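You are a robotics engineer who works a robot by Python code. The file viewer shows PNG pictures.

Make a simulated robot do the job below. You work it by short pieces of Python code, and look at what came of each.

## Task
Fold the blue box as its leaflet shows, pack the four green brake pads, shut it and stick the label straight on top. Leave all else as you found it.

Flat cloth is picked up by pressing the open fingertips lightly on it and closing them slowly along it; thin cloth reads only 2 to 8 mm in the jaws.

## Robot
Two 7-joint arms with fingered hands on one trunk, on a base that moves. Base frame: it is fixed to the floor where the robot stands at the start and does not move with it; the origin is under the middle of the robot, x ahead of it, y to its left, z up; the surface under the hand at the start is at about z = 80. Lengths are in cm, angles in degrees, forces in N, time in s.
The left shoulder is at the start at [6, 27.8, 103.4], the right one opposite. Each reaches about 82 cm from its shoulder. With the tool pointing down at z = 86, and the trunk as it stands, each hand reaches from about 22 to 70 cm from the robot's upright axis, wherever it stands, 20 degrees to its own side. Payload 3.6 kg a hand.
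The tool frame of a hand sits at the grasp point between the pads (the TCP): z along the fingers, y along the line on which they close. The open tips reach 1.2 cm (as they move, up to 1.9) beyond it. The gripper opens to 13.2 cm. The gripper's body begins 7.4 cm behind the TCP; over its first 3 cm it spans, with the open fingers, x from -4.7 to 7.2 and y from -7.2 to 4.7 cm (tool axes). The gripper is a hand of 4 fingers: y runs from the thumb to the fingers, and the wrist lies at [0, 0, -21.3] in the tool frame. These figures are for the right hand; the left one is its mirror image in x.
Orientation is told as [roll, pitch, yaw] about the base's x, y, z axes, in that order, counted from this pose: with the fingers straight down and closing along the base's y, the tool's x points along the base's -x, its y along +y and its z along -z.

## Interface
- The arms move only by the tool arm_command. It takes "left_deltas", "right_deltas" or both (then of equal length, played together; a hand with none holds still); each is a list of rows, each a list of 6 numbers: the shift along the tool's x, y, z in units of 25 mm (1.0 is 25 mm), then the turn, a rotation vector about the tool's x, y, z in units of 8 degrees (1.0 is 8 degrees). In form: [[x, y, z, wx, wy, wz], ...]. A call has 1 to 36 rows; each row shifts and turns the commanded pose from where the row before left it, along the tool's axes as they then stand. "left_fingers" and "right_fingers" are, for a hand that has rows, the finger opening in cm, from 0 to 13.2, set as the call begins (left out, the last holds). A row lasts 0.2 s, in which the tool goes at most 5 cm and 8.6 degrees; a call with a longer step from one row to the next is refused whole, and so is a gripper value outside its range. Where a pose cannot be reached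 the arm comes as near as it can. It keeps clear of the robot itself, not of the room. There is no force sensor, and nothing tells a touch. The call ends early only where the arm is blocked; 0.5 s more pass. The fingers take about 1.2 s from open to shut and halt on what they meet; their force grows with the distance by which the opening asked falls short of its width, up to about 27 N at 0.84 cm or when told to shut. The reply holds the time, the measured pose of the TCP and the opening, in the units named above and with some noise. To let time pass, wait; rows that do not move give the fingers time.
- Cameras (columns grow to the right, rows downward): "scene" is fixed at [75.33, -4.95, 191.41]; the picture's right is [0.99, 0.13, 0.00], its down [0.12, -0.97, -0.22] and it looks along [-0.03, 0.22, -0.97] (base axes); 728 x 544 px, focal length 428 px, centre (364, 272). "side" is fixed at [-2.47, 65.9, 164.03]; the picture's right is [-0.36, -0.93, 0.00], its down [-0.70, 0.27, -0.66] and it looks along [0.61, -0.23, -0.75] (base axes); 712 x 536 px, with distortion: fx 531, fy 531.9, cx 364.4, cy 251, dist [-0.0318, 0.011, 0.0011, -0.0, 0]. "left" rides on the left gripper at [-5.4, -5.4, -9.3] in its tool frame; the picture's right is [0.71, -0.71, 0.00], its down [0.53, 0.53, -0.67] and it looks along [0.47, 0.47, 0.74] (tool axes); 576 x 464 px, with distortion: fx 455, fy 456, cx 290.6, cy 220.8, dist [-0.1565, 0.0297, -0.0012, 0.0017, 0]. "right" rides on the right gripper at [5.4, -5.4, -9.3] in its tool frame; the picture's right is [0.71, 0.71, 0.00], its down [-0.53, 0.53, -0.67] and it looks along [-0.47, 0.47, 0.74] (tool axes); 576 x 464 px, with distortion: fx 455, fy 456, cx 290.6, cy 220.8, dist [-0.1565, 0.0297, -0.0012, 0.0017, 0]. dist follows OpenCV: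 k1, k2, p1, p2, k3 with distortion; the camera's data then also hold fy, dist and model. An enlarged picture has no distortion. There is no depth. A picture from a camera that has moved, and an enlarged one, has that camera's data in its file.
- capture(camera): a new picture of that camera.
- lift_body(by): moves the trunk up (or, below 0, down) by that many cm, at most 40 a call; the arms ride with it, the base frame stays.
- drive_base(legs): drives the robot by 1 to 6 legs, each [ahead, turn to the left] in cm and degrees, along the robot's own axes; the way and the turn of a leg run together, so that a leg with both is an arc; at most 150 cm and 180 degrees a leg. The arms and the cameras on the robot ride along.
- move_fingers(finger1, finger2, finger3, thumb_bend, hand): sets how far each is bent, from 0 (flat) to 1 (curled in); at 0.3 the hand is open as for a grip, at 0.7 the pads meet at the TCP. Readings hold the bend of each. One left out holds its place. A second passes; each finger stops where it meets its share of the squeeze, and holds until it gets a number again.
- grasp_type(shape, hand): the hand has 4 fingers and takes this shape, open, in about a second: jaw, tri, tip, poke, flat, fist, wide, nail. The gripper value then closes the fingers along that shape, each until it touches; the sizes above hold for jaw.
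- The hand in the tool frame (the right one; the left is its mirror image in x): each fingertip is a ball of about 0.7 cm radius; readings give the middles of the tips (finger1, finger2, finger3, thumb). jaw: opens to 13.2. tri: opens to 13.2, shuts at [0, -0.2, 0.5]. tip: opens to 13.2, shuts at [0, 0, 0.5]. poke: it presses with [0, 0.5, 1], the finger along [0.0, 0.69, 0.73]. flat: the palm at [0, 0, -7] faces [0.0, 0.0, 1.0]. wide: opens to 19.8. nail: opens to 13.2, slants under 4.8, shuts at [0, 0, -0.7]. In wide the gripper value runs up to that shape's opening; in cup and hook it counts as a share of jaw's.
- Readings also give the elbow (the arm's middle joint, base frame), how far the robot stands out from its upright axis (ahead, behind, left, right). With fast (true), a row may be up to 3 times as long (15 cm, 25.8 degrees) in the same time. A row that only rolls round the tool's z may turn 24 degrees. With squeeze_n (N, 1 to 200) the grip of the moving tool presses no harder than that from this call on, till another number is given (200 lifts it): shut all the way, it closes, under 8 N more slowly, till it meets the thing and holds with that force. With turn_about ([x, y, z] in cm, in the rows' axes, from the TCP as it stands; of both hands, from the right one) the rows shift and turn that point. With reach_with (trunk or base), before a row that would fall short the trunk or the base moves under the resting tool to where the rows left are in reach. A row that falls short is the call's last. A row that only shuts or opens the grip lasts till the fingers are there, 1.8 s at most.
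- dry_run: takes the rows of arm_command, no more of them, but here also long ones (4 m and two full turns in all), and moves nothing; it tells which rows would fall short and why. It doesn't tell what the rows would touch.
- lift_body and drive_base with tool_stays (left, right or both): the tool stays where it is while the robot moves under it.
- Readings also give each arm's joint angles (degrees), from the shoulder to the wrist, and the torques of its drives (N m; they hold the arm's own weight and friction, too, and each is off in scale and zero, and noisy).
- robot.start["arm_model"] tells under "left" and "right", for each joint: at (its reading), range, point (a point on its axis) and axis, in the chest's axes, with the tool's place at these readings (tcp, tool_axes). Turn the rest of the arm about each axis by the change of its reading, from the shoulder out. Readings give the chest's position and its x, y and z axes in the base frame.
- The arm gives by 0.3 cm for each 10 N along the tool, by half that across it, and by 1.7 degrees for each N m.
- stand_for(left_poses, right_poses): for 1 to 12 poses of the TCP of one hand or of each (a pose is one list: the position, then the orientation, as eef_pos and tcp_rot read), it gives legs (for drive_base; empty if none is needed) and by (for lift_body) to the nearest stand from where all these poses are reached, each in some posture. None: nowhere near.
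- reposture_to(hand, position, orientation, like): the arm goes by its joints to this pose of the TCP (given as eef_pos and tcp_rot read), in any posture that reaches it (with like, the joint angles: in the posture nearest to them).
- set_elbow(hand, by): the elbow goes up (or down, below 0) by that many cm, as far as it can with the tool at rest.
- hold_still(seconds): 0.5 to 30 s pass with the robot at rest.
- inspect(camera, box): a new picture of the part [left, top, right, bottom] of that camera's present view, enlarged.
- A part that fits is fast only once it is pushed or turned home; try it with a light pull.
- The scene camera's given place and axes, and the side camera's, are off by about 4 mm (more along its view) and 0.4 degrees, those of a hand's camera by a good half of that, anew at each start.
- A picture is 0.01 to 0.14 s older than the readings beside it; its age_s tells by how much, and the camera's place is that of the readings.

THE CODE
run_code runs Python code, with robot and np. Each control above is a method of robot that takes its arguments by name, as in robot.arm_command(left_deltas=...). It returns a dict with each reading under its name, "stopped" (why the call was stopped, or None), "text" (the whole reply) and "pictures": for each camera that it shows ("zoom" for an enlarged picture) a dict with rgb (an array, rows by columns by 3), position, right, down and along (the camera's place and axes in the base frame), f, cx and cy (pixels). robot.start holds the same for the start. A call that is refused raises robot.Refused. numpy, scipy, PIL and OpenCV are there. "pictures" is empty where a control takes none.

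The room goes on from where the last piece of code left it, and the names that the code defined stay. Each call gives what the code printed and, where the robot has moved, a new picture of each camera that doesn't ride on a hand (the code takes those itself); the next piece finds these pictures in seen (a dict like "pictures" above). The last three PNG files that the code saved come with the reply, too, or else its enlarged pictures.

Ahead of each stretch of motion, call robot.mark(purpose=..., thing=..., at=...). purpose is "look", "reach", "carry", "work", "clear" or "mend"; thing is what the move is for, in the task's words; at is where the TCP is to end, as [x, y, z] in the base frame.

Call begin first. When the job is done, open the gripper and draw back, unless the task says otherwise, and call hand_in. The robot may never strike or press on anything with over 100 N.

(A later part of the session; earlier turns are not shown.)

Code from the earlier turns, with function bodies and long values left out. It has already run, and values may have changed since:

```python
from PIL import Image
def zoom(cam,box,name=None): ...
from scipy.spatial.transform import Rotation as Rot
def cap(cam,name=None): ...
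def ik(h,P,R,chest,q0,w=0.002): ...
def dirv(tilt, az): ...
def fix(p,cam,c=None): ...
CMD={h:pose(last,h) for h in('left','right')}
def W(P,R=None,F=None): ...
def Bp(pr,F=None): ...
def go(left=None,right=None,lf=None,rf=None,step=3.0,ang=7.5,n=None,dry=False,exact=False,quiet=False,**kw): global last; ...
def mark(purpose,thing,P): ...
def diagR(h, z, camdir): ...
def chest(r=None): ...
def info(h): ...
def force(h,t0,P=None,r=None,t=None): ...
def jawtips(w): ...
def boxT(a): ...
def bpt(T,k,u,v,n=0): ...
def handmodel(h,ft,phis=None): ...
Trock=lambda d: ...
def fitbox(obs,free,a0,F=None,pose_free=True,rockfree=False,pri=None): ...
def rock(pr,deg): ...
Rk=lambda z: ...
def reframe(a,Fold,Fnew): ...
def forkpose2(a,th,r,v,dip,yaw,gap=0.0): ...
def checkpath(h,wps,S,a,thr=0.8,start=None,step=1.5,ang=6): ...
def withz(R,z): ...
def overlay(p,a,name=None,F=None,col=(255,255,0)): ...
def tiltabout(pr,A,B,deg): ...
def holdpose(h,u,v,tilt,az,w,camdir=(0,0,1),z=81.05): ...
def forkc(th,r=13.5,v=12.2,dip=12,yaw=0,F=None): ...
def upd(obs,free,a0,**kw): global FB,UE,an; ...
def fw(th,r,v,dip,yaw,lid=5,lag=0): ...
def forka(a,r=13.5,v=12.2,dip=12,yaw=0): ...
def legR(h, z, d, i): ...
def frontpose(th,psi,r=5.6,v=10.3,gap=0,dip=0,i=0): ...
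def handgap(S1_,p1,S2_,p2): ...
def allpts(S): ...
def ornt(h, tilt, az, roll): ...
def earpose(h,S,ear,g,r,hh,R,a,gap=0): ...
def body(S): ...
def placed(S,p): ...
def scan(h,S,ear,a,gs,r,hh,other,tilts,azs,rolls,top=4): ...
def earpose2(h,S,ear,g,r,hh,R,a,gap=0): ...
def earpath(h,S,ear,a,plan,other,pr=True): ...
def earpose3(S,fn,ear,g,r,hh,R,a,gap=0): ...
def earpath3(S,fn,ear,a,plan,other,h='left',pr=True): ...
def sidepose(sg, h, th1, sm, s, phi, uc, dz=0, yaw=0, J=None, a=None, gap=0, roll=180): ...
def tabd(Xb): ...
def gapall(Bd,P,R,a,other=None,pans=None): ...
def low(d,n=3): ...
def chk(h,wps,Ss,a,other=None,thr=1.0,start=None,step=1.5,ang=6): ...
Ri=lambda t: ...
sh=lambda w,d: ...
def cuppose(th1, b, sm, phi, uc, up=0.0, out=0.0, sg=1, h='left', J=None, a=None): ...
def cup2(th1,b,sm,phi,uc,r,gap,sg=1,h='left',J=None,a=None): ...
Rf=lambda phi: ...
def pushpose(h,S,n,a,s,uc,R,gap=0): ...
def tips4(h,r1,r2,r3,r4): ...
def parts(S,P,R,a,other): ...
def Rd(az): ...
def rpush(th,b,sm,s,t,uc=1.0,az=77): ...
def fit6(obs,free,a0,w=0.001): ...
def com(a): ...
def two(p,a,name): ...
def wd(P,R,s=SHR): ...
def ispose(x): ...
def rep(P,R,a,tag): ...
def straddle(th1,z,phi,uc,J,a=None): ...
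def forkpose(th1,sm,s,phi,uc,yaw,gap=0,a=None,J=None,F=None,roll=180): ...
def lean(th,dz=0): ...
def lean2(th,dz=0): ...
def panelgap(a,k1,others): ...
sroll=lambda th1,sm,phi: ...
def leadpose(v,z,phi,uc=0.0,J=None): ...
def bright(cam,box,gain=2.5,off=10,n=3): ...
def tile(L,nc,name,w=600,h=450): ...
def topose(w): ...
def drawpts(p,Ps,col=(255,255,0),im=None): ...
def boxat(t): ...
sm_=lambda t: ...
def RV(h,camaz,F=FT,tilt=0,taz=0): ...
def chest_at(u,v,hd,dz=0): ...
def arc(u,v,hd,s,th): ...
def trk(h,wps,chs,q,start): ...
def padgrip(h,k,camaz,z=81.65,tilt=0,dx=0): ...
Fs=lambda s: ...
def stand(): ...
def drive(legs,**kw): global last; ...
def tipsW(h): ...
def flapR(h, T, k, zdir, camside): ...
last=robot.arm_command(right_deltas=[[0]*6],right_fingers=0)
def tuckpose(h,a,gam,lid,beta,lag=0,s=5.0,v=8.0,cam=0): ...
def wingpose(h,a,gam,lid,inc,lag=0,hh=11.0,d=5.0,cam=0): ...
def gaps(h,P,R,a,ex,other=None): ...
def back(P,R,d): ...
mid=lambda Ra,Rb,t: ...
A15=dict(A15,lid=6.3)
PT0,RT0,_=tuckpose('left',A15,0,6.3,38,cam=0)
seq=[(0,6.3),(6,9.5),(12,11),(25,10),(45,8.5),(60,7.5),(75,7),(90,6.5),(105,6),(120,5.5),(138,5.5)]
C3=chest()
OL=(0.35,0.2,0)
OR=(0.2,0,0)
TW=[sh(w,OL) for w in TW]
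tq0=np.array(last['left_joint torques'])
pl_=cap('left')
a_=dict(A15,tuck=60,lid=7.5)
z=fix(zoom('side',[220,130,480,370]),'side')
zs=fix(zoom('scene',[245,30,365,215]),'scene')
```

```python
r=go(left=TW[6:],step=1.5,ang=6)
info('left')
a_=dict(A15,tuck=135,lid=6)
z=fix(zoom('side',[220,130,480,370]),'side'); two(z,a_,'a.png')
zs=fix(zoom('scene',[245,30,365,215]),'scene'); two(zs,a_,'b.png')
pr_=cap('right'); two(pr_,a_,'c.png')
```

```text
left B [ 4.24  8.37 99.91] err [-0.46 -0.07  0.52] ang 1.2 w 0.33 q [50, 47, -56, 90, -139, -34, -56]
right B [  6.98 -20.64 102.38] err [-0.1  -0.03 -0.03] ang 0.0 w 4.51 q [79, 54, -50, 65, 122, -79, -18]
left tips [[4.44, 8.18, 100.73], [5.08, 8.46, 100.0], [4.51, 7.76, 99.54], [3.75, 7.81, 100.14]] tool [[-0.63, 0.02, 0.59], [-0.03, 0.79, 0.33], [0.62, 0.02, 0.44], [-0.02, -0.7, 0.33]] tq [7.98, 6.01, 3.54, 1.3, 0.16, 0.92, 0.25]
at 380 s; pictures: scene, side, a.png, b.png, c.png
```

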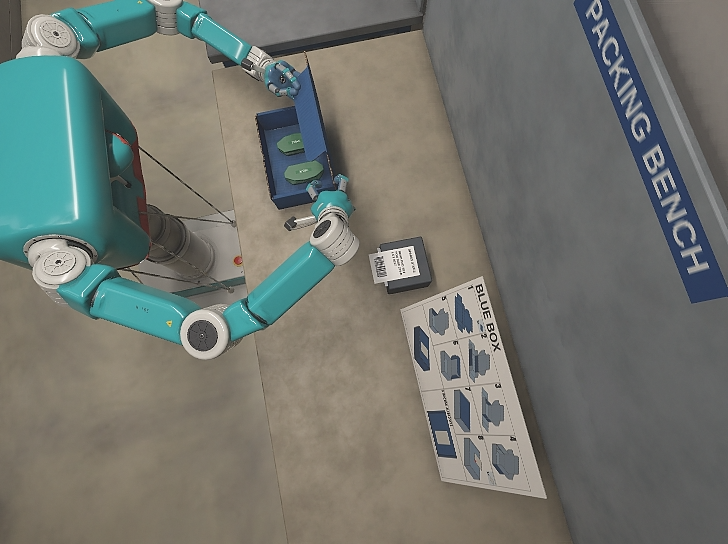

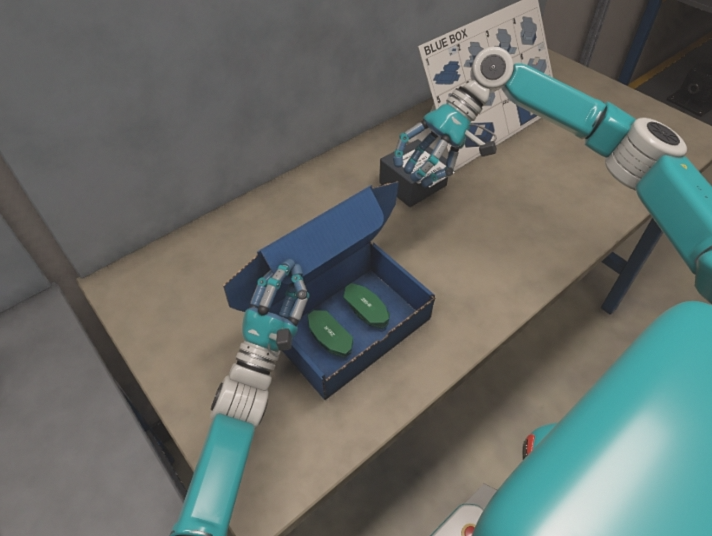

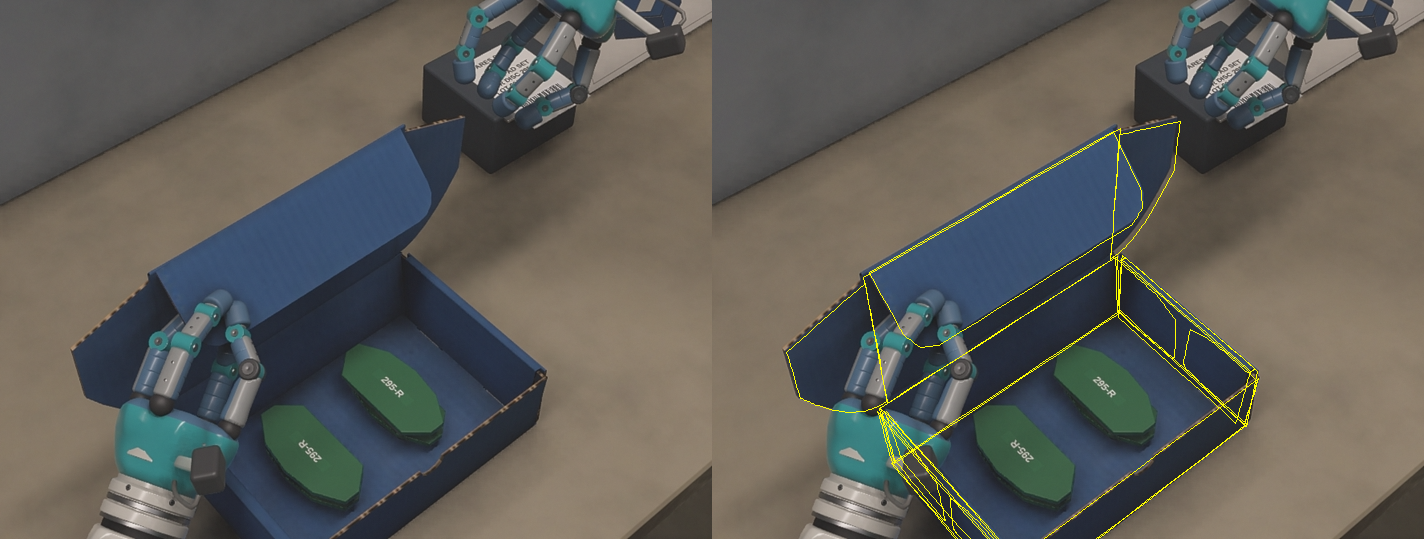

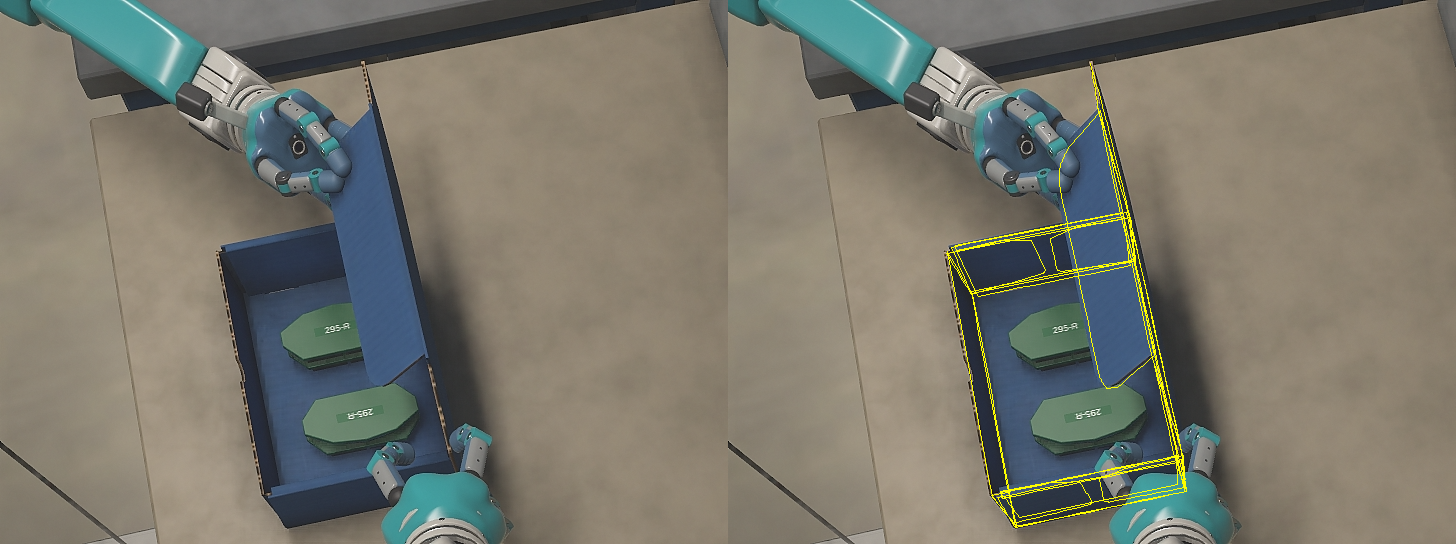

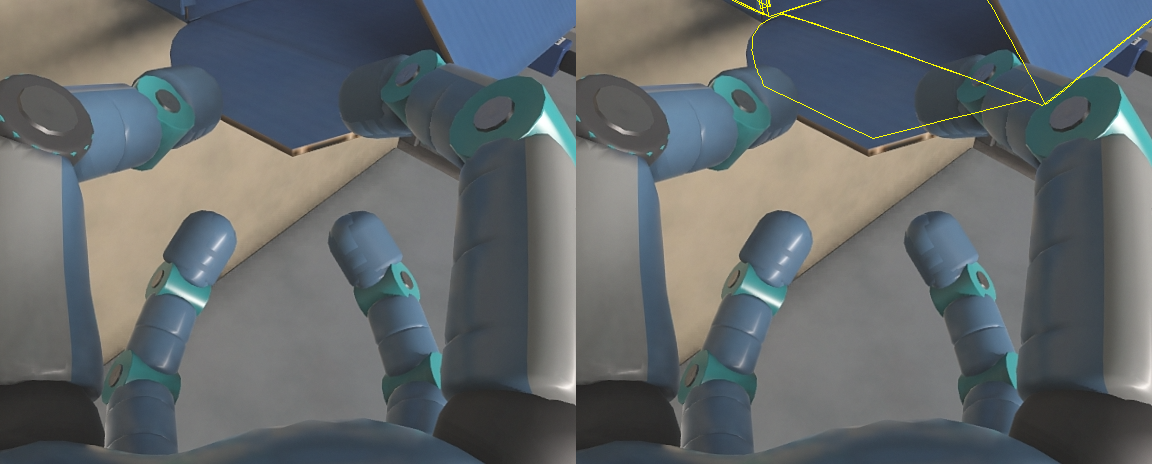

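```python
A16=dict(A15,tuck=68,lid=7)
C3=chest()
qL=np.array(last['left_joint angles']); qR=np.array(last['right_joint angles'])
ret=[sh(W(*tuckpose('left',A15,g,l,38,lag=0.05*g)[:2]),OL) for g,l in[(120,5.5),(105,6),(90,6.5),(78,7)]]
Pr,Rr=Bp(ret[-1]); out1=back(Pr,Rr,4.5)
PWL,RWL,_=wingpose('left',A16,0,7,42,0,10.8,4.9,0)
preWL=back(PWL,RWL,5.0)
q=trk('left',ret+[out1,preWL,W(PWL,RWL)],C3,qL,CMD['left']); qLw=q
def q2path(h,seq,hh=10.8,d=4.9,a=A16,show=True):
    cam=0 if h=='left' else 2; o=[]
    for g,l,i,lag in seq:
        P,R,b=wingpose(h,a,g,l,i,lag,hh,d,cam); o.append(W(P,R))
        if show: print(h,(g,l,i,lag),P.round(1),R[:,2].round(2),gaps(h,P,R,b,['wing'+h[0].upper()]))
    return o
sq=[(0,7,42,0),(25,9,42,8),(50,8,42,15),(95,7,42,30),(94,25,48,35),(92,35,52,38),(92,44,55,38)]
wl=q2path('left',sq); trk('left',wl,C3,qLw,wl[0])
wr=q2path('right',sq); trk('right',wr,C3,qR,CMD['right'])
```

```text
left [  1.9   2.2 100.6] q [  48.   51.  -50.  102. -128.  -15.  -52.] err 0.0 sh [-50.  20. 108.] elbow [-30.  40.  95.] wrist [-10.  19.  95.] d 42.5
left [  1.2   2.2 101.8] q [  44.   51.  -41.  109. -122.    3.  -47.] err 0.0 sh [-50.  20. 108.] elbow [-31.  40.  94.] wrist [-12.  19.  99.] d 39.7
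left [  0.8   2.1 103. ] q [  45.   50.  -34.  113. -120.   20.  -36.] err 0.0 sh [-50.  20. 108.] elbow [-30.  40.  95.] wrist [-12.  19. 103.] d 38.2
left [  0.7   2.1 104.1] q [  49.   51.  -33.  113. -115.   29.  -28.] err 0.0 sh [-50.  20. 108.] elbow [-29.  40.  97.] wrist [-12.  19. 107.] d 38.0
left [ -2.    5.7 104.6] q [  44.   59.  -29.  119. -110.   27.  -29.] err 0.0 sh [-50.  20. 108.] elbow [-33.  43.  98.] wrist [-15.  22. 107.] d 35.5
left [  5.6  14.  101.9] q [ 76.  49. -39.  57. -66.  88. -23.] err 0.0 sh [-50.  19. 109.] elbow [-23.  35. 107.] wrist [  4.  30. 116.] d 55.6
left [ 5.9 10.3 98.6] q [ 74.  45. -40.  60. -68.  83. -21.] err 0.0 sh [-50.  19. 109.] elbow [-22.  34. 106.] wrist [  5.  26. 113.] d 54.9
left (0, 7, 42, 0) [ 7.6 16.6 98.6] [ 0.05 -0.74 -0.67] [(3.42, 'lid'), (5.26, 'tuck'), (9.92, 'brL')]
left (25, 9, 42, 8) [ 5.1 16.1 98.3] [ 0.29 -0.71 -0.64] [(3.29, 'lid'), (4.6, 'tuck'), (9.37, 'brL')]
left (50, 8, 42, 15) [ 3.5 14.8 98.2] [ 0.49 -0.61 -0.63] [(3.19, 'lid'), (3.23, 'tuck'), (8.86, 'brL')]
left (95, 7, 42, 30) [ 2.5 11.1 98.2] [ 0.72 -0.31 -0.62] [(1.68, 'tuck'), (2.98, 'lid'), (8.73, 'brL')]
left (94, 25, 48, 35) [-0.4 11.2 95.9] [ 0.81 -0.34 -0.47] [(1.28, 'tuck'), (2.82, 'lid'), (6.04, 'brL')]
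left (92, 35, 52, 38) [-1.7 11.4 94.3] [ 0.84 -0.36 -0.4 ] [(1.07, 'tuck'), (2.62, 'lid'), (3.78, 'brL')]
left (92, 44, 55, 38) [-2.6 11.4 92.6] [ 0.89 -0.34 -0.31] [(0.79, 'tuck'), (1.6, 'brL'), (1.6, 'inL')]
left [ 5.9 10.3 98.6] q [ 74.  45. -40.  60. -68.  83. -21.] err 0.0 sh [-50.  19. 109.] elbow [-22.  34. 106.] wrist [  5.  26. 113.] d 54.9
left [ 3.4  9.8 98.3] q [ 64.  56. -39.  88. -77.  64.   5.] err 0.0 sh [-50.  19. 109.] elbow [-26.  40. 104.] wrist [ -3.  25. 112.] d 47.4
left [ 1.8  8.5 98.2] q [ 61.  60. -41. 104. -97.  55.  40.] err 0.0 sh [-50.  19. 108.] elbow [-28.  41. 104.] wrist [ -9.  21. 112.] d 41.4
left [ 0.8  4.8 98.2] q [  64.   49.  -44.  117. -135.   75.   92.] err 0.0 sh [-50.  19. 109.] elbow [-25.  37. 102.] wrist [-15.  11. 111.] d 36.2
left [-2.2  4.9 95.9] q [  56.   52.  -47.  128. -153.   70.   91.] err 0.0 sh [-50.  19. 108.] elbow [-27.  39.  99.] wrist [-20.  12. 106.] d 31.4
left [-3.5  5.1 94.3] q [  52.   53.  -51.  132. -163.   66.   89.] err 0.0 sh [-50.  20. 108.] elbow [-29.  40.  97.] wrist [-21.  13. 103.] d 29.9
left [-4.4  5.1 92.6] q [  20.   16.  -14.  131. -164.   69.   32.] err 2.6 sh [-51.  20. 108.] elbow [-39.  27.  79.] wrist [-22.  15. 100.] d 30.2
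right (0, 7, 42, 0) [  7.6 -16.6  98.6] [ 0.05  0.74 -0.67] [(3.42, 'lid'), (5.26, 'tuck'), (9.89, 'brR')]
right (25, 9, 42, 8) [  5.1 -16.1  98.3] [ 0.29  0.71 -0.64] [(3.29, 'lid'), (4.6, 'tuck'), (9.34, 'brR')]
right (50, 8, 42, 15) [  3.5 -14.8  98.2] [ 0.49  0.61 -0.63] [(3.19, 'lid'), (3.23, 'tuck'), (8.84, 'brR')]
right (95, 7, 42, 30) [  2.5 -11.1  98.2] [ 0.72  0.31 -0.62] [(1.68, 'tuck'), (2.98, 'lid'), (8.71, 'brR')]
right (94, 25, 48, 35) [ -0.4 -11.2  95.9] [ 0.81  0.34 -0.47] [(1.28, 'tuck'), (2.82, 'lid'), (6.03, 'brR')]
right (92, 35, 52, 38) [ -1.7 -11.4  94.3] [ 0.84  0.36 -0.4 ] [(1.07, 'tuck'), (2.62, 'lid'), (3.76, 'brR')]
right (92, 44, 55, 38) [ -2.6 -11.4  92.6] [ 0.89  0.34 -0.31] [(0.79, 'tuck'), (1.59, 'brR'), (1.59, 'inR')]
right [  5.9 -22.8  98.6] q [ 78.  48. -52.  65. 119. -74. -18.] err 0.0 sh [-49. -36. 109.] elbow [-21. -51. 107.] wrist [  5. -39. 113.] d 53.7
right [  3.4 -22.4  98.3] q [ 72.  60. -54.  91. 108. -53.  10.] err 0.0 sh [-49. -36. 109.] elbow [-24. -56. 108.] wrist [ -3. -38. 112.] d 46.1
right [  1.9 -21.   98.2] q [ 73.  63. -57. 107.  81. -46.  51.] err 0.0 sh [-49. -36. 109.] elbow [-25. -57. 108.] wrist [ -8. -34. 112.] d 40.4
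right [  0.9 -17.4  98.2] q [ 75.  50. -57. 117.  44. -72. 104.] err 0.0 sh [-49. -36. 109.] elbow [-22. -52. 106.] wrist [-15. -24. 111.] d 36.4
right [ -2.1 -17.5  95.9] q [ 69.  52. -62. 128.  24. -71. 105.] err 0.0 sh [-49. -36. 109.] elbow [-23. -53. 104.] wrist [-19. -25. 106.] d 31.7
right [ -3.4 -17.7  94.3] q [ 65.  53. -66. 131.  13. -70. 103.] err 0.0 sh [-49. -36. 109.] elbow [-24. -54. 102.] wrist [-21. -25. 103.] d 30.2
right [ -4.3 -17.7  92.6] q [ 61.  50. -69. 132.  -1. -74. 104.] err 0.0 sh [-49. -36. 108.] elbow [-24. -54.  99.] wrist [-23. -25.  99.] d 29.7
at 380 s; pictures: none, as the robot has not moved
```

```python
def wp2(h,a,gam,lid,tilt,azin,rl=0,hh=10.4,d=5.0):
    # hand axis given in the box frame; pinch plane kept as near the wing's as can be
    sg=1 if h=='left' else -1; n_='L' if sg>0 else 'R'; a=dict(a,lid=lid); a['wing'+n_]=gam; T=boxT(a)
    P=bpt(T,'wing'+n_,15.62+hh,sg*(11.43+d)); n=T['wing'+n_][:3,2]; z=dirv(tilt,-sg*azin)
    R=diagR(h,z,-n if h=='left' else n)@Rot.from_euler('z',sg*rl,degrees=True).as_matrix()
    return P-0.3*R[:,2],R,a,np.degrees(np.arcsin(abs(z@n)))
print(dirv(30,-20))
q0=np.array([56,52,-47,128,-153,70,91.])
for lid in(40,45):
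  for tilt in(20,26,32,38):
    for az in(20,26,32):
        P,R,a,off=wp2('left',A16,92,lid,tilt,az); w=W(P,R); q,e,_=ik('left',w[0],w[1],C3,q0)
        print(lid,tilt,az,'off %.0f'%off,np.round(q),'%.1f'%e,gaps('left',P,R,a,['wingL']))
```

```text
[ 0.47 -0.17 -0.87]
40 20 20 off 6 [  68.   38.  -41.  105. -117.  102.  112.] 0.0 [(-0.82, 'tuck'), (-0.64, 'lid'), (3.78, 'brL')]
40 20 26 off 8 [  68.   39.  -41.  105. -115.  101.  111.] 0.0 [(-0.84, 'tuck'), (-0.73, 'lid'), (3.76, 'brL')]
40 20 32 off 10 [  67.   39.  -40.  104. -113.  100.  110.] 0.0 [(-0.85, 'tuck'), (-0.83, 'lid'), (3.75, 'brL')]
40 26 20 off 8 [  66.   40.  -41.  110. -121.   99.  113.] 0.0 [(-0.89, 'tuck'), (0.03, 'lid'), (3.68, 'brL')]
40 26 26 off 11 [  65.   41.  -40.  110. -119.   97.  112.] 0.0 [(-0.84, 'tuck'), (-0.07, 'lid'), (3.67, 'brL')]
40 26 32 off 13 [  65.   42.  -39.  109. -116.   95.  110.] 0.0 [(-0.75, 'tuck'), (-0.2, 'lid'), (3.65, 'brL')]
40 32 20 off 10 [  63.   41.  -41.  115. -126.   95.  113.] 0.0 [(-0.63, 'tuck'), (0.6, 'lid'), (3.6, 'brL')]
40 32 26 off 13 [  62.   43.  -40.  115. -123.   92.  112.] 0.0 [(-0.68, 'tuck'), (0.48, 'lid'), (3.58, 'brL')]
40 32 32 off 16 [  62.   44.  -39.  114. -120.   90.  110.] 0.0 [(-0.7, 'tuck'), (0.33, 'lid'), (3.56, 'brL')]
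40 38 20 off 12 [  60.   43.  -41.  120. -132.   92.  114.] 0.0 [(-0.75, 'tuck'), (1.14, 'lid'), (3.52, 'brL')]
40 38 26 off 16 [  59.   44.  -40.  119. -128.   88.  112.] 0.0 [(-0.81, 'tuck'), (1.04, 'lid'), (3.5, 'brL')]
40 38 32 off 19 [  58.   46.  -38.  118. -125.   84.  110.] 0.0 [(-0.84, 'tuck'), (0.89, 'lid'), (3.47, 'brL')]
45 20 20 off 6 [  67.   38.  -42.  106. -117.  102.  112.] 0.0 [(-0.85, 'lid'), (-0.75, 'tuck'), (2.86, 'brL')]
45 20 26 off 8 [  67.   39.  -41.  106. -116.  100.  111.] 0.0 [(-0.93, 'lid'), (-0.84, 'tuck'), (2.85, 'brL')]
45 20 32 off 10 [  66.   39.  -40.  105. -114.   99.  111.] 0.0 [(-0.93, 'tuck'), (-0.84, 'lid'), (2.84, 'brL')]
45 26 20 off 8 [  65.   40.  -42.  111. -122.   98.  113.] 0.0 [(-0.9, 'tuck'), (-0.57, 'lid'), (2.77, 'brL')]
45 26 26 off 10 [  64.   41.  -41.  111. -120.   96.  112.] 0.0 [(-0.93, 'tuck'), (-0.68, 'lid'), (2.75, 'brL')]
45 26 32 off 13 [  63.   42.  -40.  110. -117.   94.  111.] 0.0 [(-0.92, 'tuck'), (-0.82, 'lid'), (2.73, 'brL')]
45 32 20 off 10 [  62.   41.  -42.  116. -127.   95.  114.] 0.0 [(-0.89, 'tuck'), (0.09, 'lid'), (2.68, 'brL')]
45 32 26 off 13 [  61.   43.  -40.  116. -124.   92.  112.] 0.0 [(-0.84, 'tuck'), (-0.03, 'lid'), (2.66, 'brL')]
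45 32 32 off 16 [  60.   44.  -39.  115. -121.   89.  111.] 0.0 [(-0.69, 'tuck'), (-0.17, 'lid'), (2.64, 'brL')]
45 38 20 off 12 [  59.   43.  -42.  121. -133.   91.  114.] 0.0 [(-0.69, 'tuck'), (0.7, 'lid'), (2.61, 'brL')]
45 38 26 off 15 [  58.   44.  -40.  120. -130.   87.  112.] 0.0 [(-0.74, 'tuck'), (0.57, 'lid'), (2.58, 'brL')]
45 38 32 off 19 [  57.   46.  -39.  119. -126.   84.  110.] 0.0 [(-0.75, 'tuck'), (0.4, 'lid'), (2.56, 'brL')]
at 380 s; pictures: none, as the robot has not moved
```

```python
for lid in(40,45):
  for tilt in(54,60,66):
    for az in(22,28,34):
      for rl in(-10,0,10):
        P,R,a,off=wp2('left',A16,92,lid,tilt,az,rl); w=W(P,R); q,e,_=ik('left',w[0],w[1],C3,q0)
        print(lid,tilt,az,rl,'off %.0f'%off,np.round(q),'%.1f'%e,gaps('left',P,R,a,['wingL'])[:2])
```

```text
40 54 22 -10 off 18 [  48.   43.  -38.  128. -150.   82.  119.] 0.0 [(-0.77, 'tuck'), (1.95, 'lid')]
40 54 22 0 off 18 [  50.   45.  -41.  128. -149.   80.  112.] 0.0 [(-0.7, 'tuck'), (2.39, 'lid')]
40 54 22 10 off 18 [  53.   48.  -44.  128. -148.   78.  105.] 0.0 [(-0.86, 'tuck'), (2.76, 'lid')]
40 54 28 -10 off 23 [  47.   45.  -36.  127. -144.   76.  116.] 0.0 [(-0.32, 'tuck'), (1.84, 'lid')]
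40 54 28 0 off 23 [  49.   48.  -39.  127. -144.   74.  109.] 0.0 [(-0.73, 'tuck'), (2.3, 'lid')]
40 54 28 10 off 23 [  51.   50.  -42.  128. -143.   72.  102.] 0.0 [(-0.76, 'tuck'), (2.73, 'lid')]
40 54 34 -10 off 27 [  46.   47.  -34.  126. -138.   70.  114.] 0.0 [(0.03, 'tuck'), (1.7, 'lid')]
40 54 34 0 off 27 [  48.   50.  -37.  126. -137.   68.  106.] 0.0 [(-0.29, 'tuck'), (2.15, 'lid')]
40 54 34 10 off 27 [  50.   52.  -40.  126. -137.   66.   99.] 0.0 [(-0.61, 'tuck'), (2.68, 'lid')]
40 60 22 -10 off 20 [  44.   43.  -38.  130. -157.   77.  117.] 0.0 [(-0.57, 'tuck'), (2.49, 'lid')]
40 60 22 0 off 20 [  46.   45.  -41.  130. -157.   75.  111.] 0.0 [(-0.82, 'tuck'), (2.94, 'lid')]
40 60 22 10 off 20 [  49.   48.  -44.  130. -157.   74.  104.] 0.0 [(-0.73, 'tuck'), (2.88, 'lid')]
40 60 28 -10 off 25 [  43.   45.  -36.  129. -151.   70.  115.] 0.0 [(-0.12, 'tuck'), (2.39, 'lid')]
40 60 28 0 off 25 [  45.   48.  -39.  129. -151.   68.  108.] 0.0 [(-0.47, 'tuck'), (2.86, 'lid')]
40 60 28 10 off 25 [  47.   51.  -42.  130. -151.   67.  101.] 0.0 [(-0.49, 'tuck'), (2.83, 'lid')]
40 60 34 -10 off 30 [  42.   48.  -34.  128. -144.   64.  112.] 0.0 [(0.24, 'tuck'), (2.25, 'lid')]
40 60 34 0 off 30 [  44.   51.  -37.  128. -144.   62.  105.] 0.0 [(-0.05, 'tuck'), (2.72, 'lid')]
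40 60 34 10 off 30 [  46.   53.  -41.  128. -144.   59.   98.] 0.0 [(-0.29, 'tuck'), (2.78, 'lid')]
40 66 22 -10 off 21 [  41.   44.  -40.  131. -164.   71.  118.] 0.3 [(-0.3, 'tuck'), (2.79, 'brL')]
40 66 22 0 off 21 [  42.   44.  -40.  131. -164.   71.  108.] 0.3 [(-0.33, 'tuck'), (3.02, 'brL')]
40 66 22 10 off 21 [  42.   45.  -40.  131. -164.   71.   98.] 0.3 [(-0.28, 'tuck'), (2.98, 'lid')]
40 66 28 -10 off 26 [  38.   45.  -36.  130. -158.   64.  112.] 0.0 [(0.1, 'tuck'), (2.76, 'brL')]
40 66 28 0 off 26 [  41.   48.  -39.  131. -159.   63.  107.] 0.0 [(-0.07, 'tuck'), (2.97, 'brL')]
40 66 28 10 off 26 [  43.   50.  -42.  131. -159.   61.  101.] 0.0 [(0.02, 'tuck'), (2.92, 'lid')]
40 66 34 -10 off 32 [  37.   48.  -34.  129. -150.   57.  109.] 0.0 [(0.47, 'tuck'), (2.73, 'brL')]
40 66 34 0 off 32 [  40.   51.  -37.  129. -151.   55.  103.] 0.0 [(0.23, 'tuck'), (2.92, 'brL')]
40 66 34 10 off 32 [  42.   53.  -41.  129. -152.   53.   98.] 0.0 [(0.26, 'tuck'), (2.85, 'lid')]
45 54 22 -10 off 18 [  47.   42.  -38.  129. -151.   81.  119.] 0.0 [(-0.81, 'tuck'), (1.53, 'lid')]
45 54 22 0 off 18 [  49.   45.  -41.  129. -151.   80.  112.] 0.0 [(-0.8, 'tuck'), (1.97, 'lid')]
45 54 22 10 off 18 [  51.   47.  -44.  129. -150.   78.  105.] 0.0 [(-0.68, 'tuck'), (2.49, 'lid')]
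45 54 28 -10 off 23 [  45.   45.  -37.  128. -146.   75.  117.] 0.0 [(-0.32, 'tuck'), (1.43, 'lid')]
45 54 28 0 off 23 [  48.   48.  -40.  128. -145.   73.  110.] 0.0 [(-0.79, 'tuck'), (1.87, 'lid')]
45 54 28 10 off 23 [  50.   50.  -43.  128. -145.   71.  103.] 0.0 [(-0.76, 'tuck'), (2.39, 'lid')]
45 54 34 -10 off 27 [  45.   47.  -35.  126. -139.   69.  114.] 0.0 [(0.03, 'tuck'), (1.28, 'lid')]
45 54 34 0 off 27 [  47.   50.  -38.  127. -139.   67.  107.] 0.0 [(-0.3, 'tuck'), (1.72, 'lid')]
45 54 34 10 off 27 [  49.   52.  -41.  127. -139.   65.   99.] 0.0 [(-0.68, 'tuck'), (2.25, 'lid')]
45 60 22 -10 off 19 [  42.   42.  -38.  131. -159.   76.  117.] 0.0 [(-0.65, 'tuck'), (2.05, 'lid')]
45 60 22 0 off 19 [  45.   45.  -42.  131. -159.   75.  111.] 0.0 [(-0.7, 'tuck'), (2.27, 'brL')]
45 60 22 10 off 19 [  47.   48.  -45.  131. -158.   74.  104.] 0.0 [(-0.89, 'tuck'), (2.46, 'brL')]
45 60 28 -10 off 24 [  41.   45.  -36.  130. -153.   70.  115.] 0.0 [(-0.16, 'tuck'), (1.96, 'lid')]
45 60 28 0 off 24 [  43.   48.  -40.  130. -153.   68.  108.] 0.0 [(-0.57, 'tuck'), (2.22, 'brL')]
45 60 28 10 off 24 [  46.   50.  -43.  130. -153.   66.  102.] 0.0 [(-0.7, 'tuck'), (2.4, 'brL')]
45 60 34 -10 off 29 [  40.   48.  -35.  128. -145.   63.  112.] 0.0 [(0.21, 'tuck'), (1.81, 'lid')]
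45 60 34 0 off 29 [  43.   50.  -38.  128. -146.   61.  105.] 0.0 [(-0.13, 'tuck'), (2.17, 'brL')]
45 60 34 10 off 29 [  45.   53.  -41.  128. -146.   59.   99.] 0.0 [(-0.4, 'tuck'), (2.34, 'brL')]
45 66 22 -10 off 21 [  38.   43.  -37.  132. -164.   71.  114.] 0.7 [(-0.47, 'tuck'), (1.89, 'brL')]
45 66 22 0 off 21 [  38.   43.  -38.  132. -164.   71.  104.] 0.7 [(-0.64, 'tuck'), (2.12, 'brL')]
45 66 22 10 off 21 [  38.   43.  -38.  132. -164.   71.   94.] 0.7 [(-0.65, 'tuck'), (2.38, 'brL')]
45 66 28 -10 off 26 [  37.   44.  -36.  131. -160.   64.  113.] 0.0 [(0.01, 'tuck'), (1.85, 'brL')]
45 66 28 0 off 26 [  39.   47.  -39.  131. -160.   62.  107.] 0.0 [(-0.33, 'tuck'), (2.07, 'brL')]
45 66 28 10 off 26 [  42.   50.  -43.  131. -161.   61.  101.] 0.0 [(-0.3, 'tuck'), (2.32, 'brL')]
45 66 34 -10 off 31 [  36.   47.  -34.  129. -152.   56.  109.] 0.0 [(0.41, 'tuck'), (1.82, 'brL')]
45 66 34 0 off 31 [  38.   50.  -38.  129. -153.   55.  104.] 0.0 [(0.1, 'tuck'), (2.02, 'brL')]
45 66 34 10 off 31 [  41.   53.  -41.  129. -154.   53.   98.] 0.0 [(-0.06, 'tuck'), (2.25, 'brL')]
at 380 s; pictures: none, as the robot has not moved
```

```python
print(last['chest position'],[last[k] for k in last if 'chest' in k and 'position' not in k], robot.start['chest position'])
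for dz in(5,8,11):
    Cz=(C3[0]-np.array([0,0,dz]),C3[1]); print('dz',dz)
    q,_,_=ik('left',wl[0][0],wl[0][1],Cz,qLw); trk('left',wl[:1]+wl[3:],Cz,q,wl[0])
    q,_,_=ik('right',wr[0][0],wr[0][1],Cz,qR); trk('right',wr[:1]+wr[3:4]+wr[-1:],Cz,q,wr[0])
```

```text
[1.46, 29.69, 107.52] [[[0.9359, 0.3468, -0.0611], [-0.3475, 0.9377, -0.0001], [0.0572, 0.0213, 0.9981]]] [2.11, -0.02, 102.15]
dz 5
left [ 5.9 10.3 98.6] q [ 79.  46. -40.  57. -67.  87. -19.] err 0.0 sh [-50.  19. 104.] elbow [-22.  33. 103.] wrist [  5.  26. 113.] d 55.4
left [ 0.8  4.8 98.2] q [  73.   53.  -46.  116. -127.   76.   94.] err 0.0 sh [-50.  19. 104.] elbow [-24.  37. 102.] wrist [-15.  11. 111.] d 36.7
left [-2.2  4.9 95.9] q [  66.   56.  -48.  129. -144.   71.   94.] err 0.0 sh [-50.  19. 104.] elbow [-26.  39.  99.] wrist [-20.  12. 106.] d 31.2
left [-3.5  5.1 94.3] q [  61.   58.  -51.  133. -155.   68.   92.] err 0.0 sh [-50.  19. 103.] elbow [-27.  41.  98.] wrist [-21.  13. 103.] d 29.2
left [-4.4  5.1 92.6] q [  45.   46.  -38.  135. -164.   73.   75.] err 1.1 sh [-50.  20. 103.] elbow [-30.  38.  88.] wrist [-23.  13. 100.] d 28.3
right [  5.9 -22.8  98.6] q [ 83.  49. -51.  63. 121. -78. -15.] err 0.0 sh [-49. -36. 104.] elbow [-21. -50. 105.] wrist [  5. -39. 113.] d 54.3
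right [  0.9 -17.4  98.2] q [ 85.  54. -60. 116.  53. -71. 105.] err 0.0 sh [-49. -36. 104.] elbow [-22. -52. 107.] wrist [-15. -24. 111.] d 36.9
right [ -4.3 -17.7  92.6] q [ 73.  54. -72. 135.   9. -76. 108.] err 0.0 sh [-49. -36. 104.] elbow [-23. -54. 100.] wrist [-23. -25.  99.] d 28.3
dz 8
left [ 5.9 10.3 98.6] q [ 83.  46. -40.  55. -66.  89. -17.] err 0.0 sh [-50.  19. 101.] elbow [-21.  33. 102.] wrist [  5.  26. 113.] d 56.0
left [ 0.8  4.8 98.2] q [  78.   54.  -46.  115. -123.   76.   94.] err 0.0 sh [-50.  19. 101.] elbow [-24.  37. 101.] wrist [-15.  11. 111.] d 37.3
left [-2.2  4.9 95.9] q [  71.   58.  -49.  128. -139.   72.   95.] err 0.0 sh [-50.  19. 101.] elbow [-26.  40.  99.] wrist [-20.  12. 106.] d 31.4
left [-3.5  5.1 94.3] q [  67.   60.  -51.  133. -149.   69.   93.] err 0.0 sh [-50.  19. 101.] elbow [-27.  41.  97.] wrist [-21.  13. 103.] d 29.2
left [-4.4  5.1 92.6] q [  62.   58.  -54.  137. -163.   72.   94.] err 0.0 sh [-50.  19. 100.] elbow [-27.  41.  95.] wrist [-23.  12.  99.] d 27.5
right [  5.9 -22.8  98.6] q [ 86.  49. -51.  60. 121. -80. -14.] err 0.0 sh [-49. -36. 101.] elbow [-20. -50. 104.] wrist [  5. -39. 113.] d 54.8
right [  0.9 -17.4  98.2] q [ 91.  55. -61. 114.  58. -71. 104.] err 0.0 sh [-49. -36. 101.] elbow [-22. -52. 106.] wrist [-15. -24. 111.] d 37.5
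right [ -4.3 -17.7  92.6] q [ 79.  56. -72. 136.  15. -76. 109.] err 0.0 sh [-49. -36. 101.] elbow [-23. -54. 101.] wrist [-23. -25.  99.] d 27.9
dz 11
left [ 5.9 10.3 98.6] q [ 87.  45. -40.  51. -66.  92. -17.] err 0.0 sh [-50.  19.  98.] elbow [-21.  32. 101.] wrist [  5.  26. 113.] d 56.6
left [ 0.8  4.8 98.2] q [  83.   56.  -47.  113. -118.   76.   93.] err 0.0 sh [-50.  19.  98.] elbow [-24.  37. 101.] wrist [-15.  11. 111.] d 38.2
left [-2.2  4.9 95.9] q [  76.   60.  -49.  127. -134.   72.   95.] err 0.0 sh [-50.  19.  98.] elbow [-26.  39.  98.] wrist [-20.  12. 106.] d 32.0
left [-3.5  5.1 94.3] q [  72.   62.  -51.  133. -143.   70.   93.] err 0.0 sh [-50.  19.  98.] elbow [-27.  41.  97.] wrist [-21.  13. 103.] d 29.4
left [-4.4  5.1 92.6] q [  68.   60.  -54.  137. -157.   72.   95.] err 0.0 sh [-50.  19.  98.] elbow [-27.  41.  95.] wrist [-23.  12.  99.] d 27.4
right [  5.9 -22.8  98.6] q [ 90.  48. -51.  57. 122. -83. -13.] err 0.0 sh [-49. -36.  98.] elbow [-20. -49. 102.] wrist [  5. -39. 113.] d 55.5
right [  0.9 -17.4  98.2] q [ 96.  56. -62. 112.  63. -70. 103.] err 0.0 sh [-49. -36.  99.] elbow [-22. -51. 106.] wrist [-15. -24. 111.] d 38.3
right [ -4.3 -17.7  92.6] q [ 85.  58. -71. 136.  21. -75. 110.] err 0.0 sh [-49. -36.  98.] elbow [-23. -54. 101.] wrist [-23. -25.  99.] d 27.8
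at 380 s; pictures: none, as the robot has not moved
```

```python
S45L=handmodel('left',jawtips(4.5)*[-1,1,1]); S45R=handmodel('right',jawtips(4.5))
out1=back(Pr,Rr,5.0)
PWL,RWL,_=wingpose('left',A16,0,7,42,0,10.6,4.9,0); preWL=sh(back(PWL,RWL,4.5),OL)
m1=(W(np.array([2.6,18.0,105.3]),np.eye(3))[0],mid(out1[1],preWL[1],0.5)); m2=(sh(back(PWL,RWL,7),(-1.0,0,0))[0],mid(out1[1],preWL[1],0.88))
print(Bp(out1)[0],Bp(m2)[0],Bp(preWL)[0])
chk('left',[m1,m2,preWL],[S45L],A16,start=out1,thr=1.5)
r=go(left=ret+[out1,m1,m2,preWL],dry=True)
```

```text
[ -0.59  12.38 104.68] [  6.24  21.75 103.08] [  7.72  20.1  101.41]
left worst (2.04, 'wingL')
19 rows; every row is in reach
left fingertips at the last pose, as now bent (base frame): [[50.3, 70.4, 100.7], [49.3, 70.2, 100.7], [49.5, 69.5, 101.4], [50.4, 69.9, 101.5]]
at 380 s; pictures: scene, side
```

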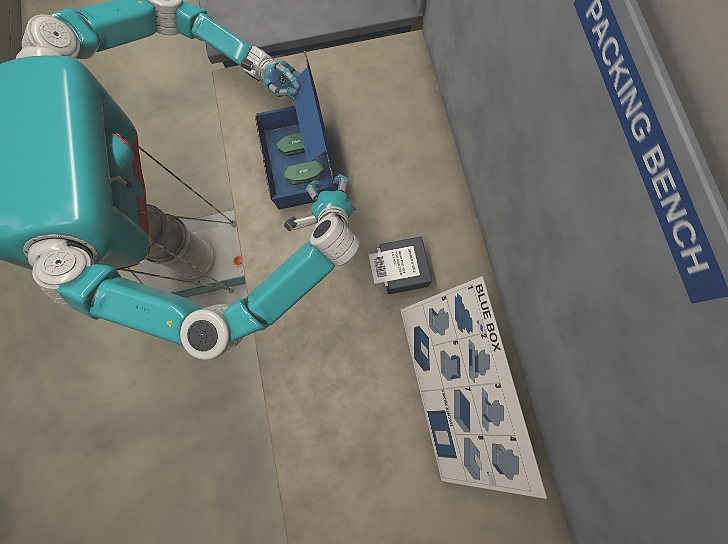

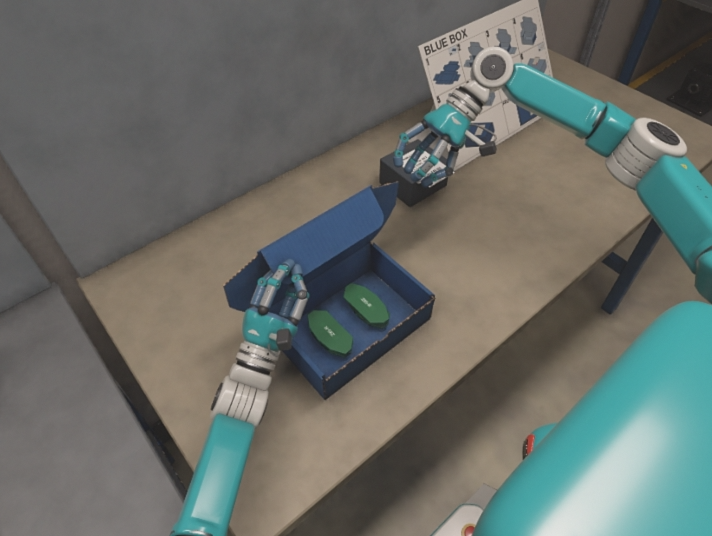

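```python
mark('work','blue box lid tuck flap',ret[-1][0])
r=go(left=ret,step=2.0,ang=7.5,quiet=True)
mark('reach','blue box lid left wing',preWL[0])
r=go(left=[CMD['left']],lf=4.5,n=1,quiet=True)
r=go(left=[out1,m1,m2,preWL],step=2.5,ang=8)
z=fix(zoom('side',[220,130,480,370]),'side'); two(z,A16,'a.png')
zs=fix(zoom('scene',[245,30,365,215]),'scene'); two(zs,A16,'b.png')
pl_=cap('left'); pr_=cap('right')
Image.fromarray(np.hstack([overlay(pl_,A16),overlay(pr_,A16)])).save('c.png')
```

```text
left B [  7.76  19.84 101.3 ] err [ 0.05 -0.26 -0.11] ang 0.4 w 4.51 q [76, 48, -38, 56, -68, 89, -23]
right B [  7.01 -20.8  102.48] err [-0.07 -0.19  0.07] ang 0.1 w 4.51 q [79, 54, -50, 66, 122, -79, -18]
at 388 s; pictures: scene, side, a.png, b.png, c.png
```

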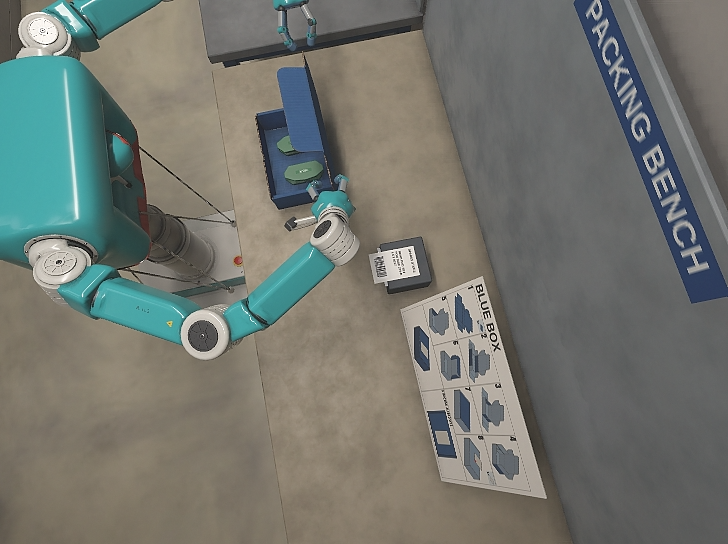

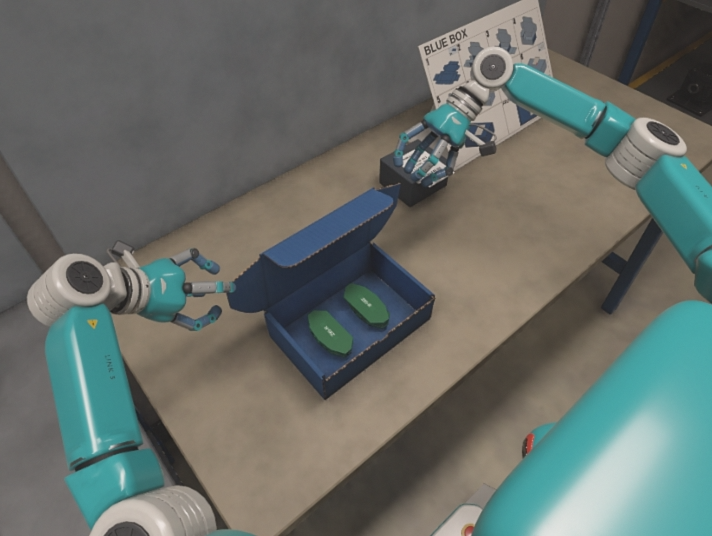

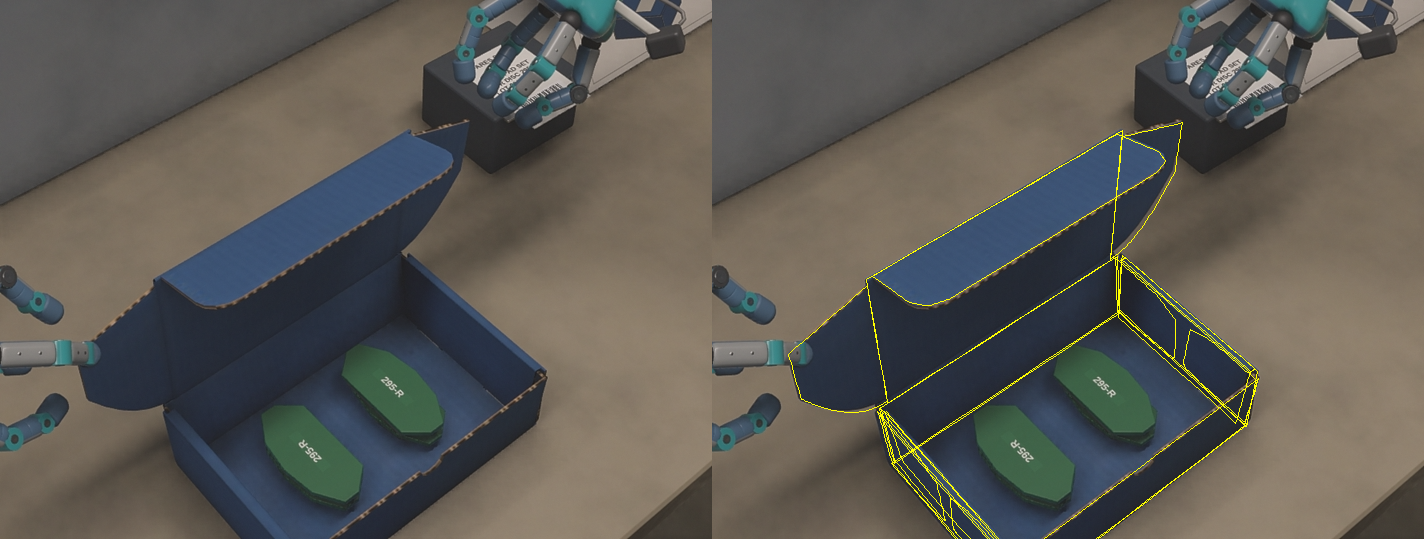

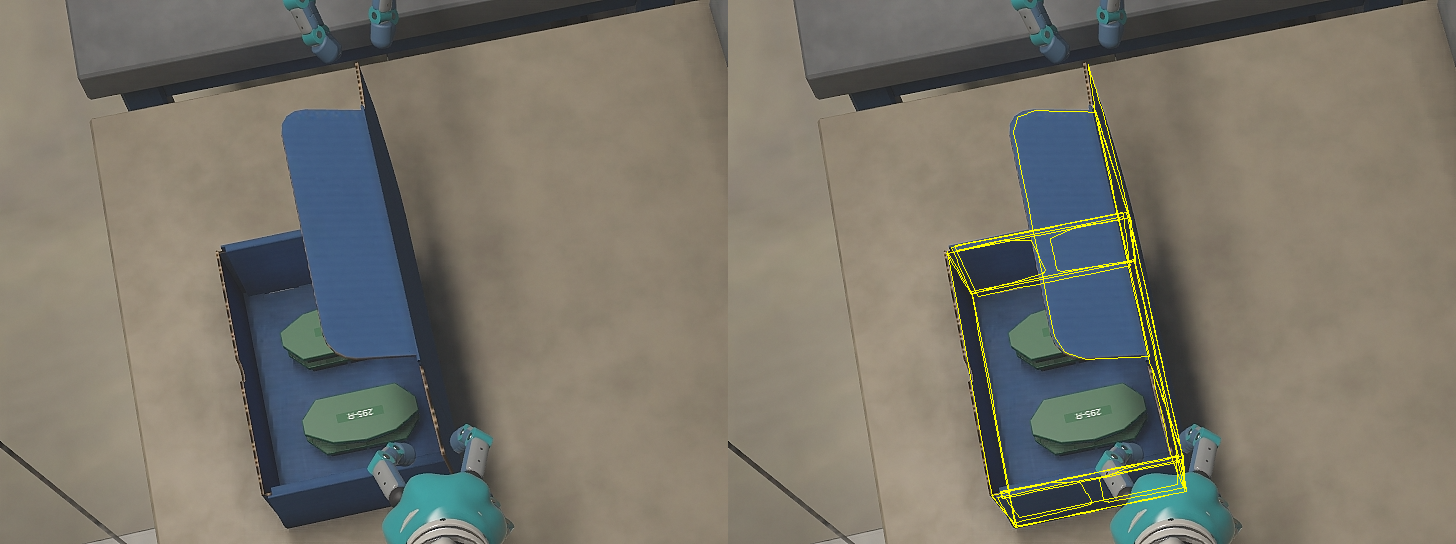

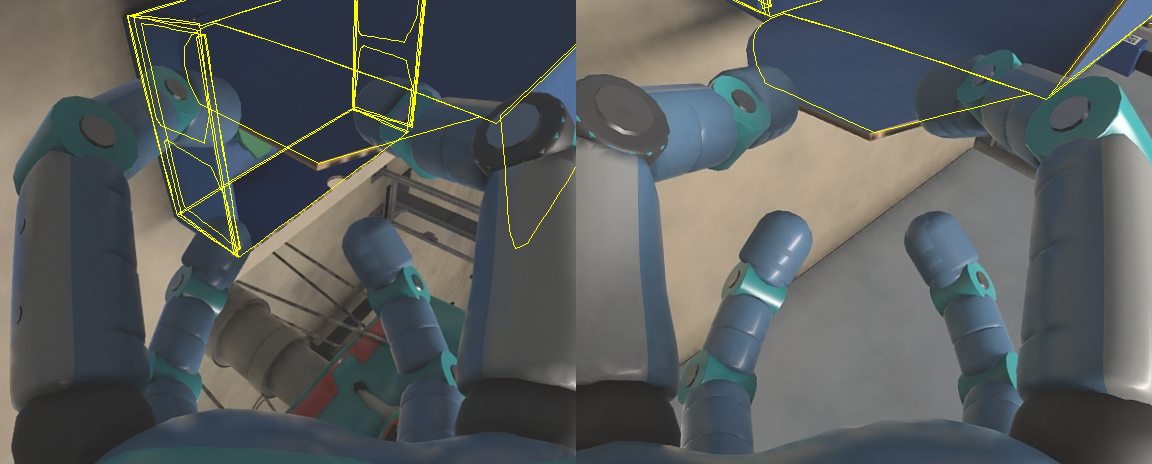

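```python
A16=dict(A16,lid=7.8,tuck=68)
sq=[(0,7.8,42,0),(8,10,42,-3),(18,11,42,0),(35,10,42,7),(55,9,42,16),(75,8.5,42,24),(95,9,42,30),(95,17,45,33),(94,25,48,35),(93,31,50.5,37),(92,35,52,38)]
wl=[sh(w,OL) for w in q2path('left',sq,hh=10.6,show=False)]; wr=[sh(w,OR) for w in q2path('right',sq,hh=10.6,show=False)]
r=go(left=wl,right=wr,dry=True)
if 'every row' in r['text']:
    mark('reach','blue box lid wings',wl[0][0])
    r=go(left=[wl[0]],right=[wr[0]],step=2.0,quiet=True)
    r=go(left=[wl[0]],right=[wr[0]],lf=0,rf=0,n=1,squeeze_n=12)
    info('left'); info('right')
    z=fix(zoom('side',[220,130,480,370]),'side'); two(z,A16,'a.png')
    pl_=cap('left'); pr_=cap('right')
    Image.fromarray(np.hstack([overlay(pl_,A16),overlay(pr_,A16)])).save('c.png')
```

```text
14 rows; every row is in reach
left fingertips at the last pose, as now bent (base frame): [[44.2, 61.9, 92.8], [43.4, 58.1, 91.5], [44.9, 56.5, 95.0], [45.7, 60.4, 96.3]]
right fingertips at the last pose, as now bent (base frame): [[50.5, 40.3, 95.0], [53.5, 37.8, 96.3], [53.3, 35.7, 92.8], [50.3, 38.2, 91.5]]
left B [ 7.84 16.53 98.27] err [ 0.04 -0.22 -0.13] ang 0.5 w 0.37 q [73, 45, -39, 60, -70, 83, -21]
right B [  7.7  -16.6   98.46] err [ 0.05 -0.05  0.06] ang 0.5 w 0.4 q [77, 49, -51, 67, 118, -73, -18]
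left tips [[8.44, 16.56, 97.5], [7.33, 16.51, 97.41], [7.29, 15.76, 98.38], [8.36, 15.79, 98.31]] tool [[-0.82, 0.07, 0.53], [-0.01, 0.83, 0.56], [0.83, -0.07, 0.47], [-0.02, -0.71, 0.55]] tq [13.98, 6.47, 7.35, 2.18, 0.34, -0.29, 0.06]
right tips [[7.21, -15.74, 98.44], [8.42, -15.77, 98.71], [8.49, -16.7, 97.64], [7.23, -16.64, 97.66]] tool [[0.77, 0.07, 0.62], [-0.03, 1.01, 0.5], [-1.02, -0.02, 0.52], [-0.03, -0.8, 0.47]] tq [13.85, 5.14, 4.04, 2.73, 0.43, 0.27, -0.01]
at 391 s; pictures: scene, side, a.png, c.png
```

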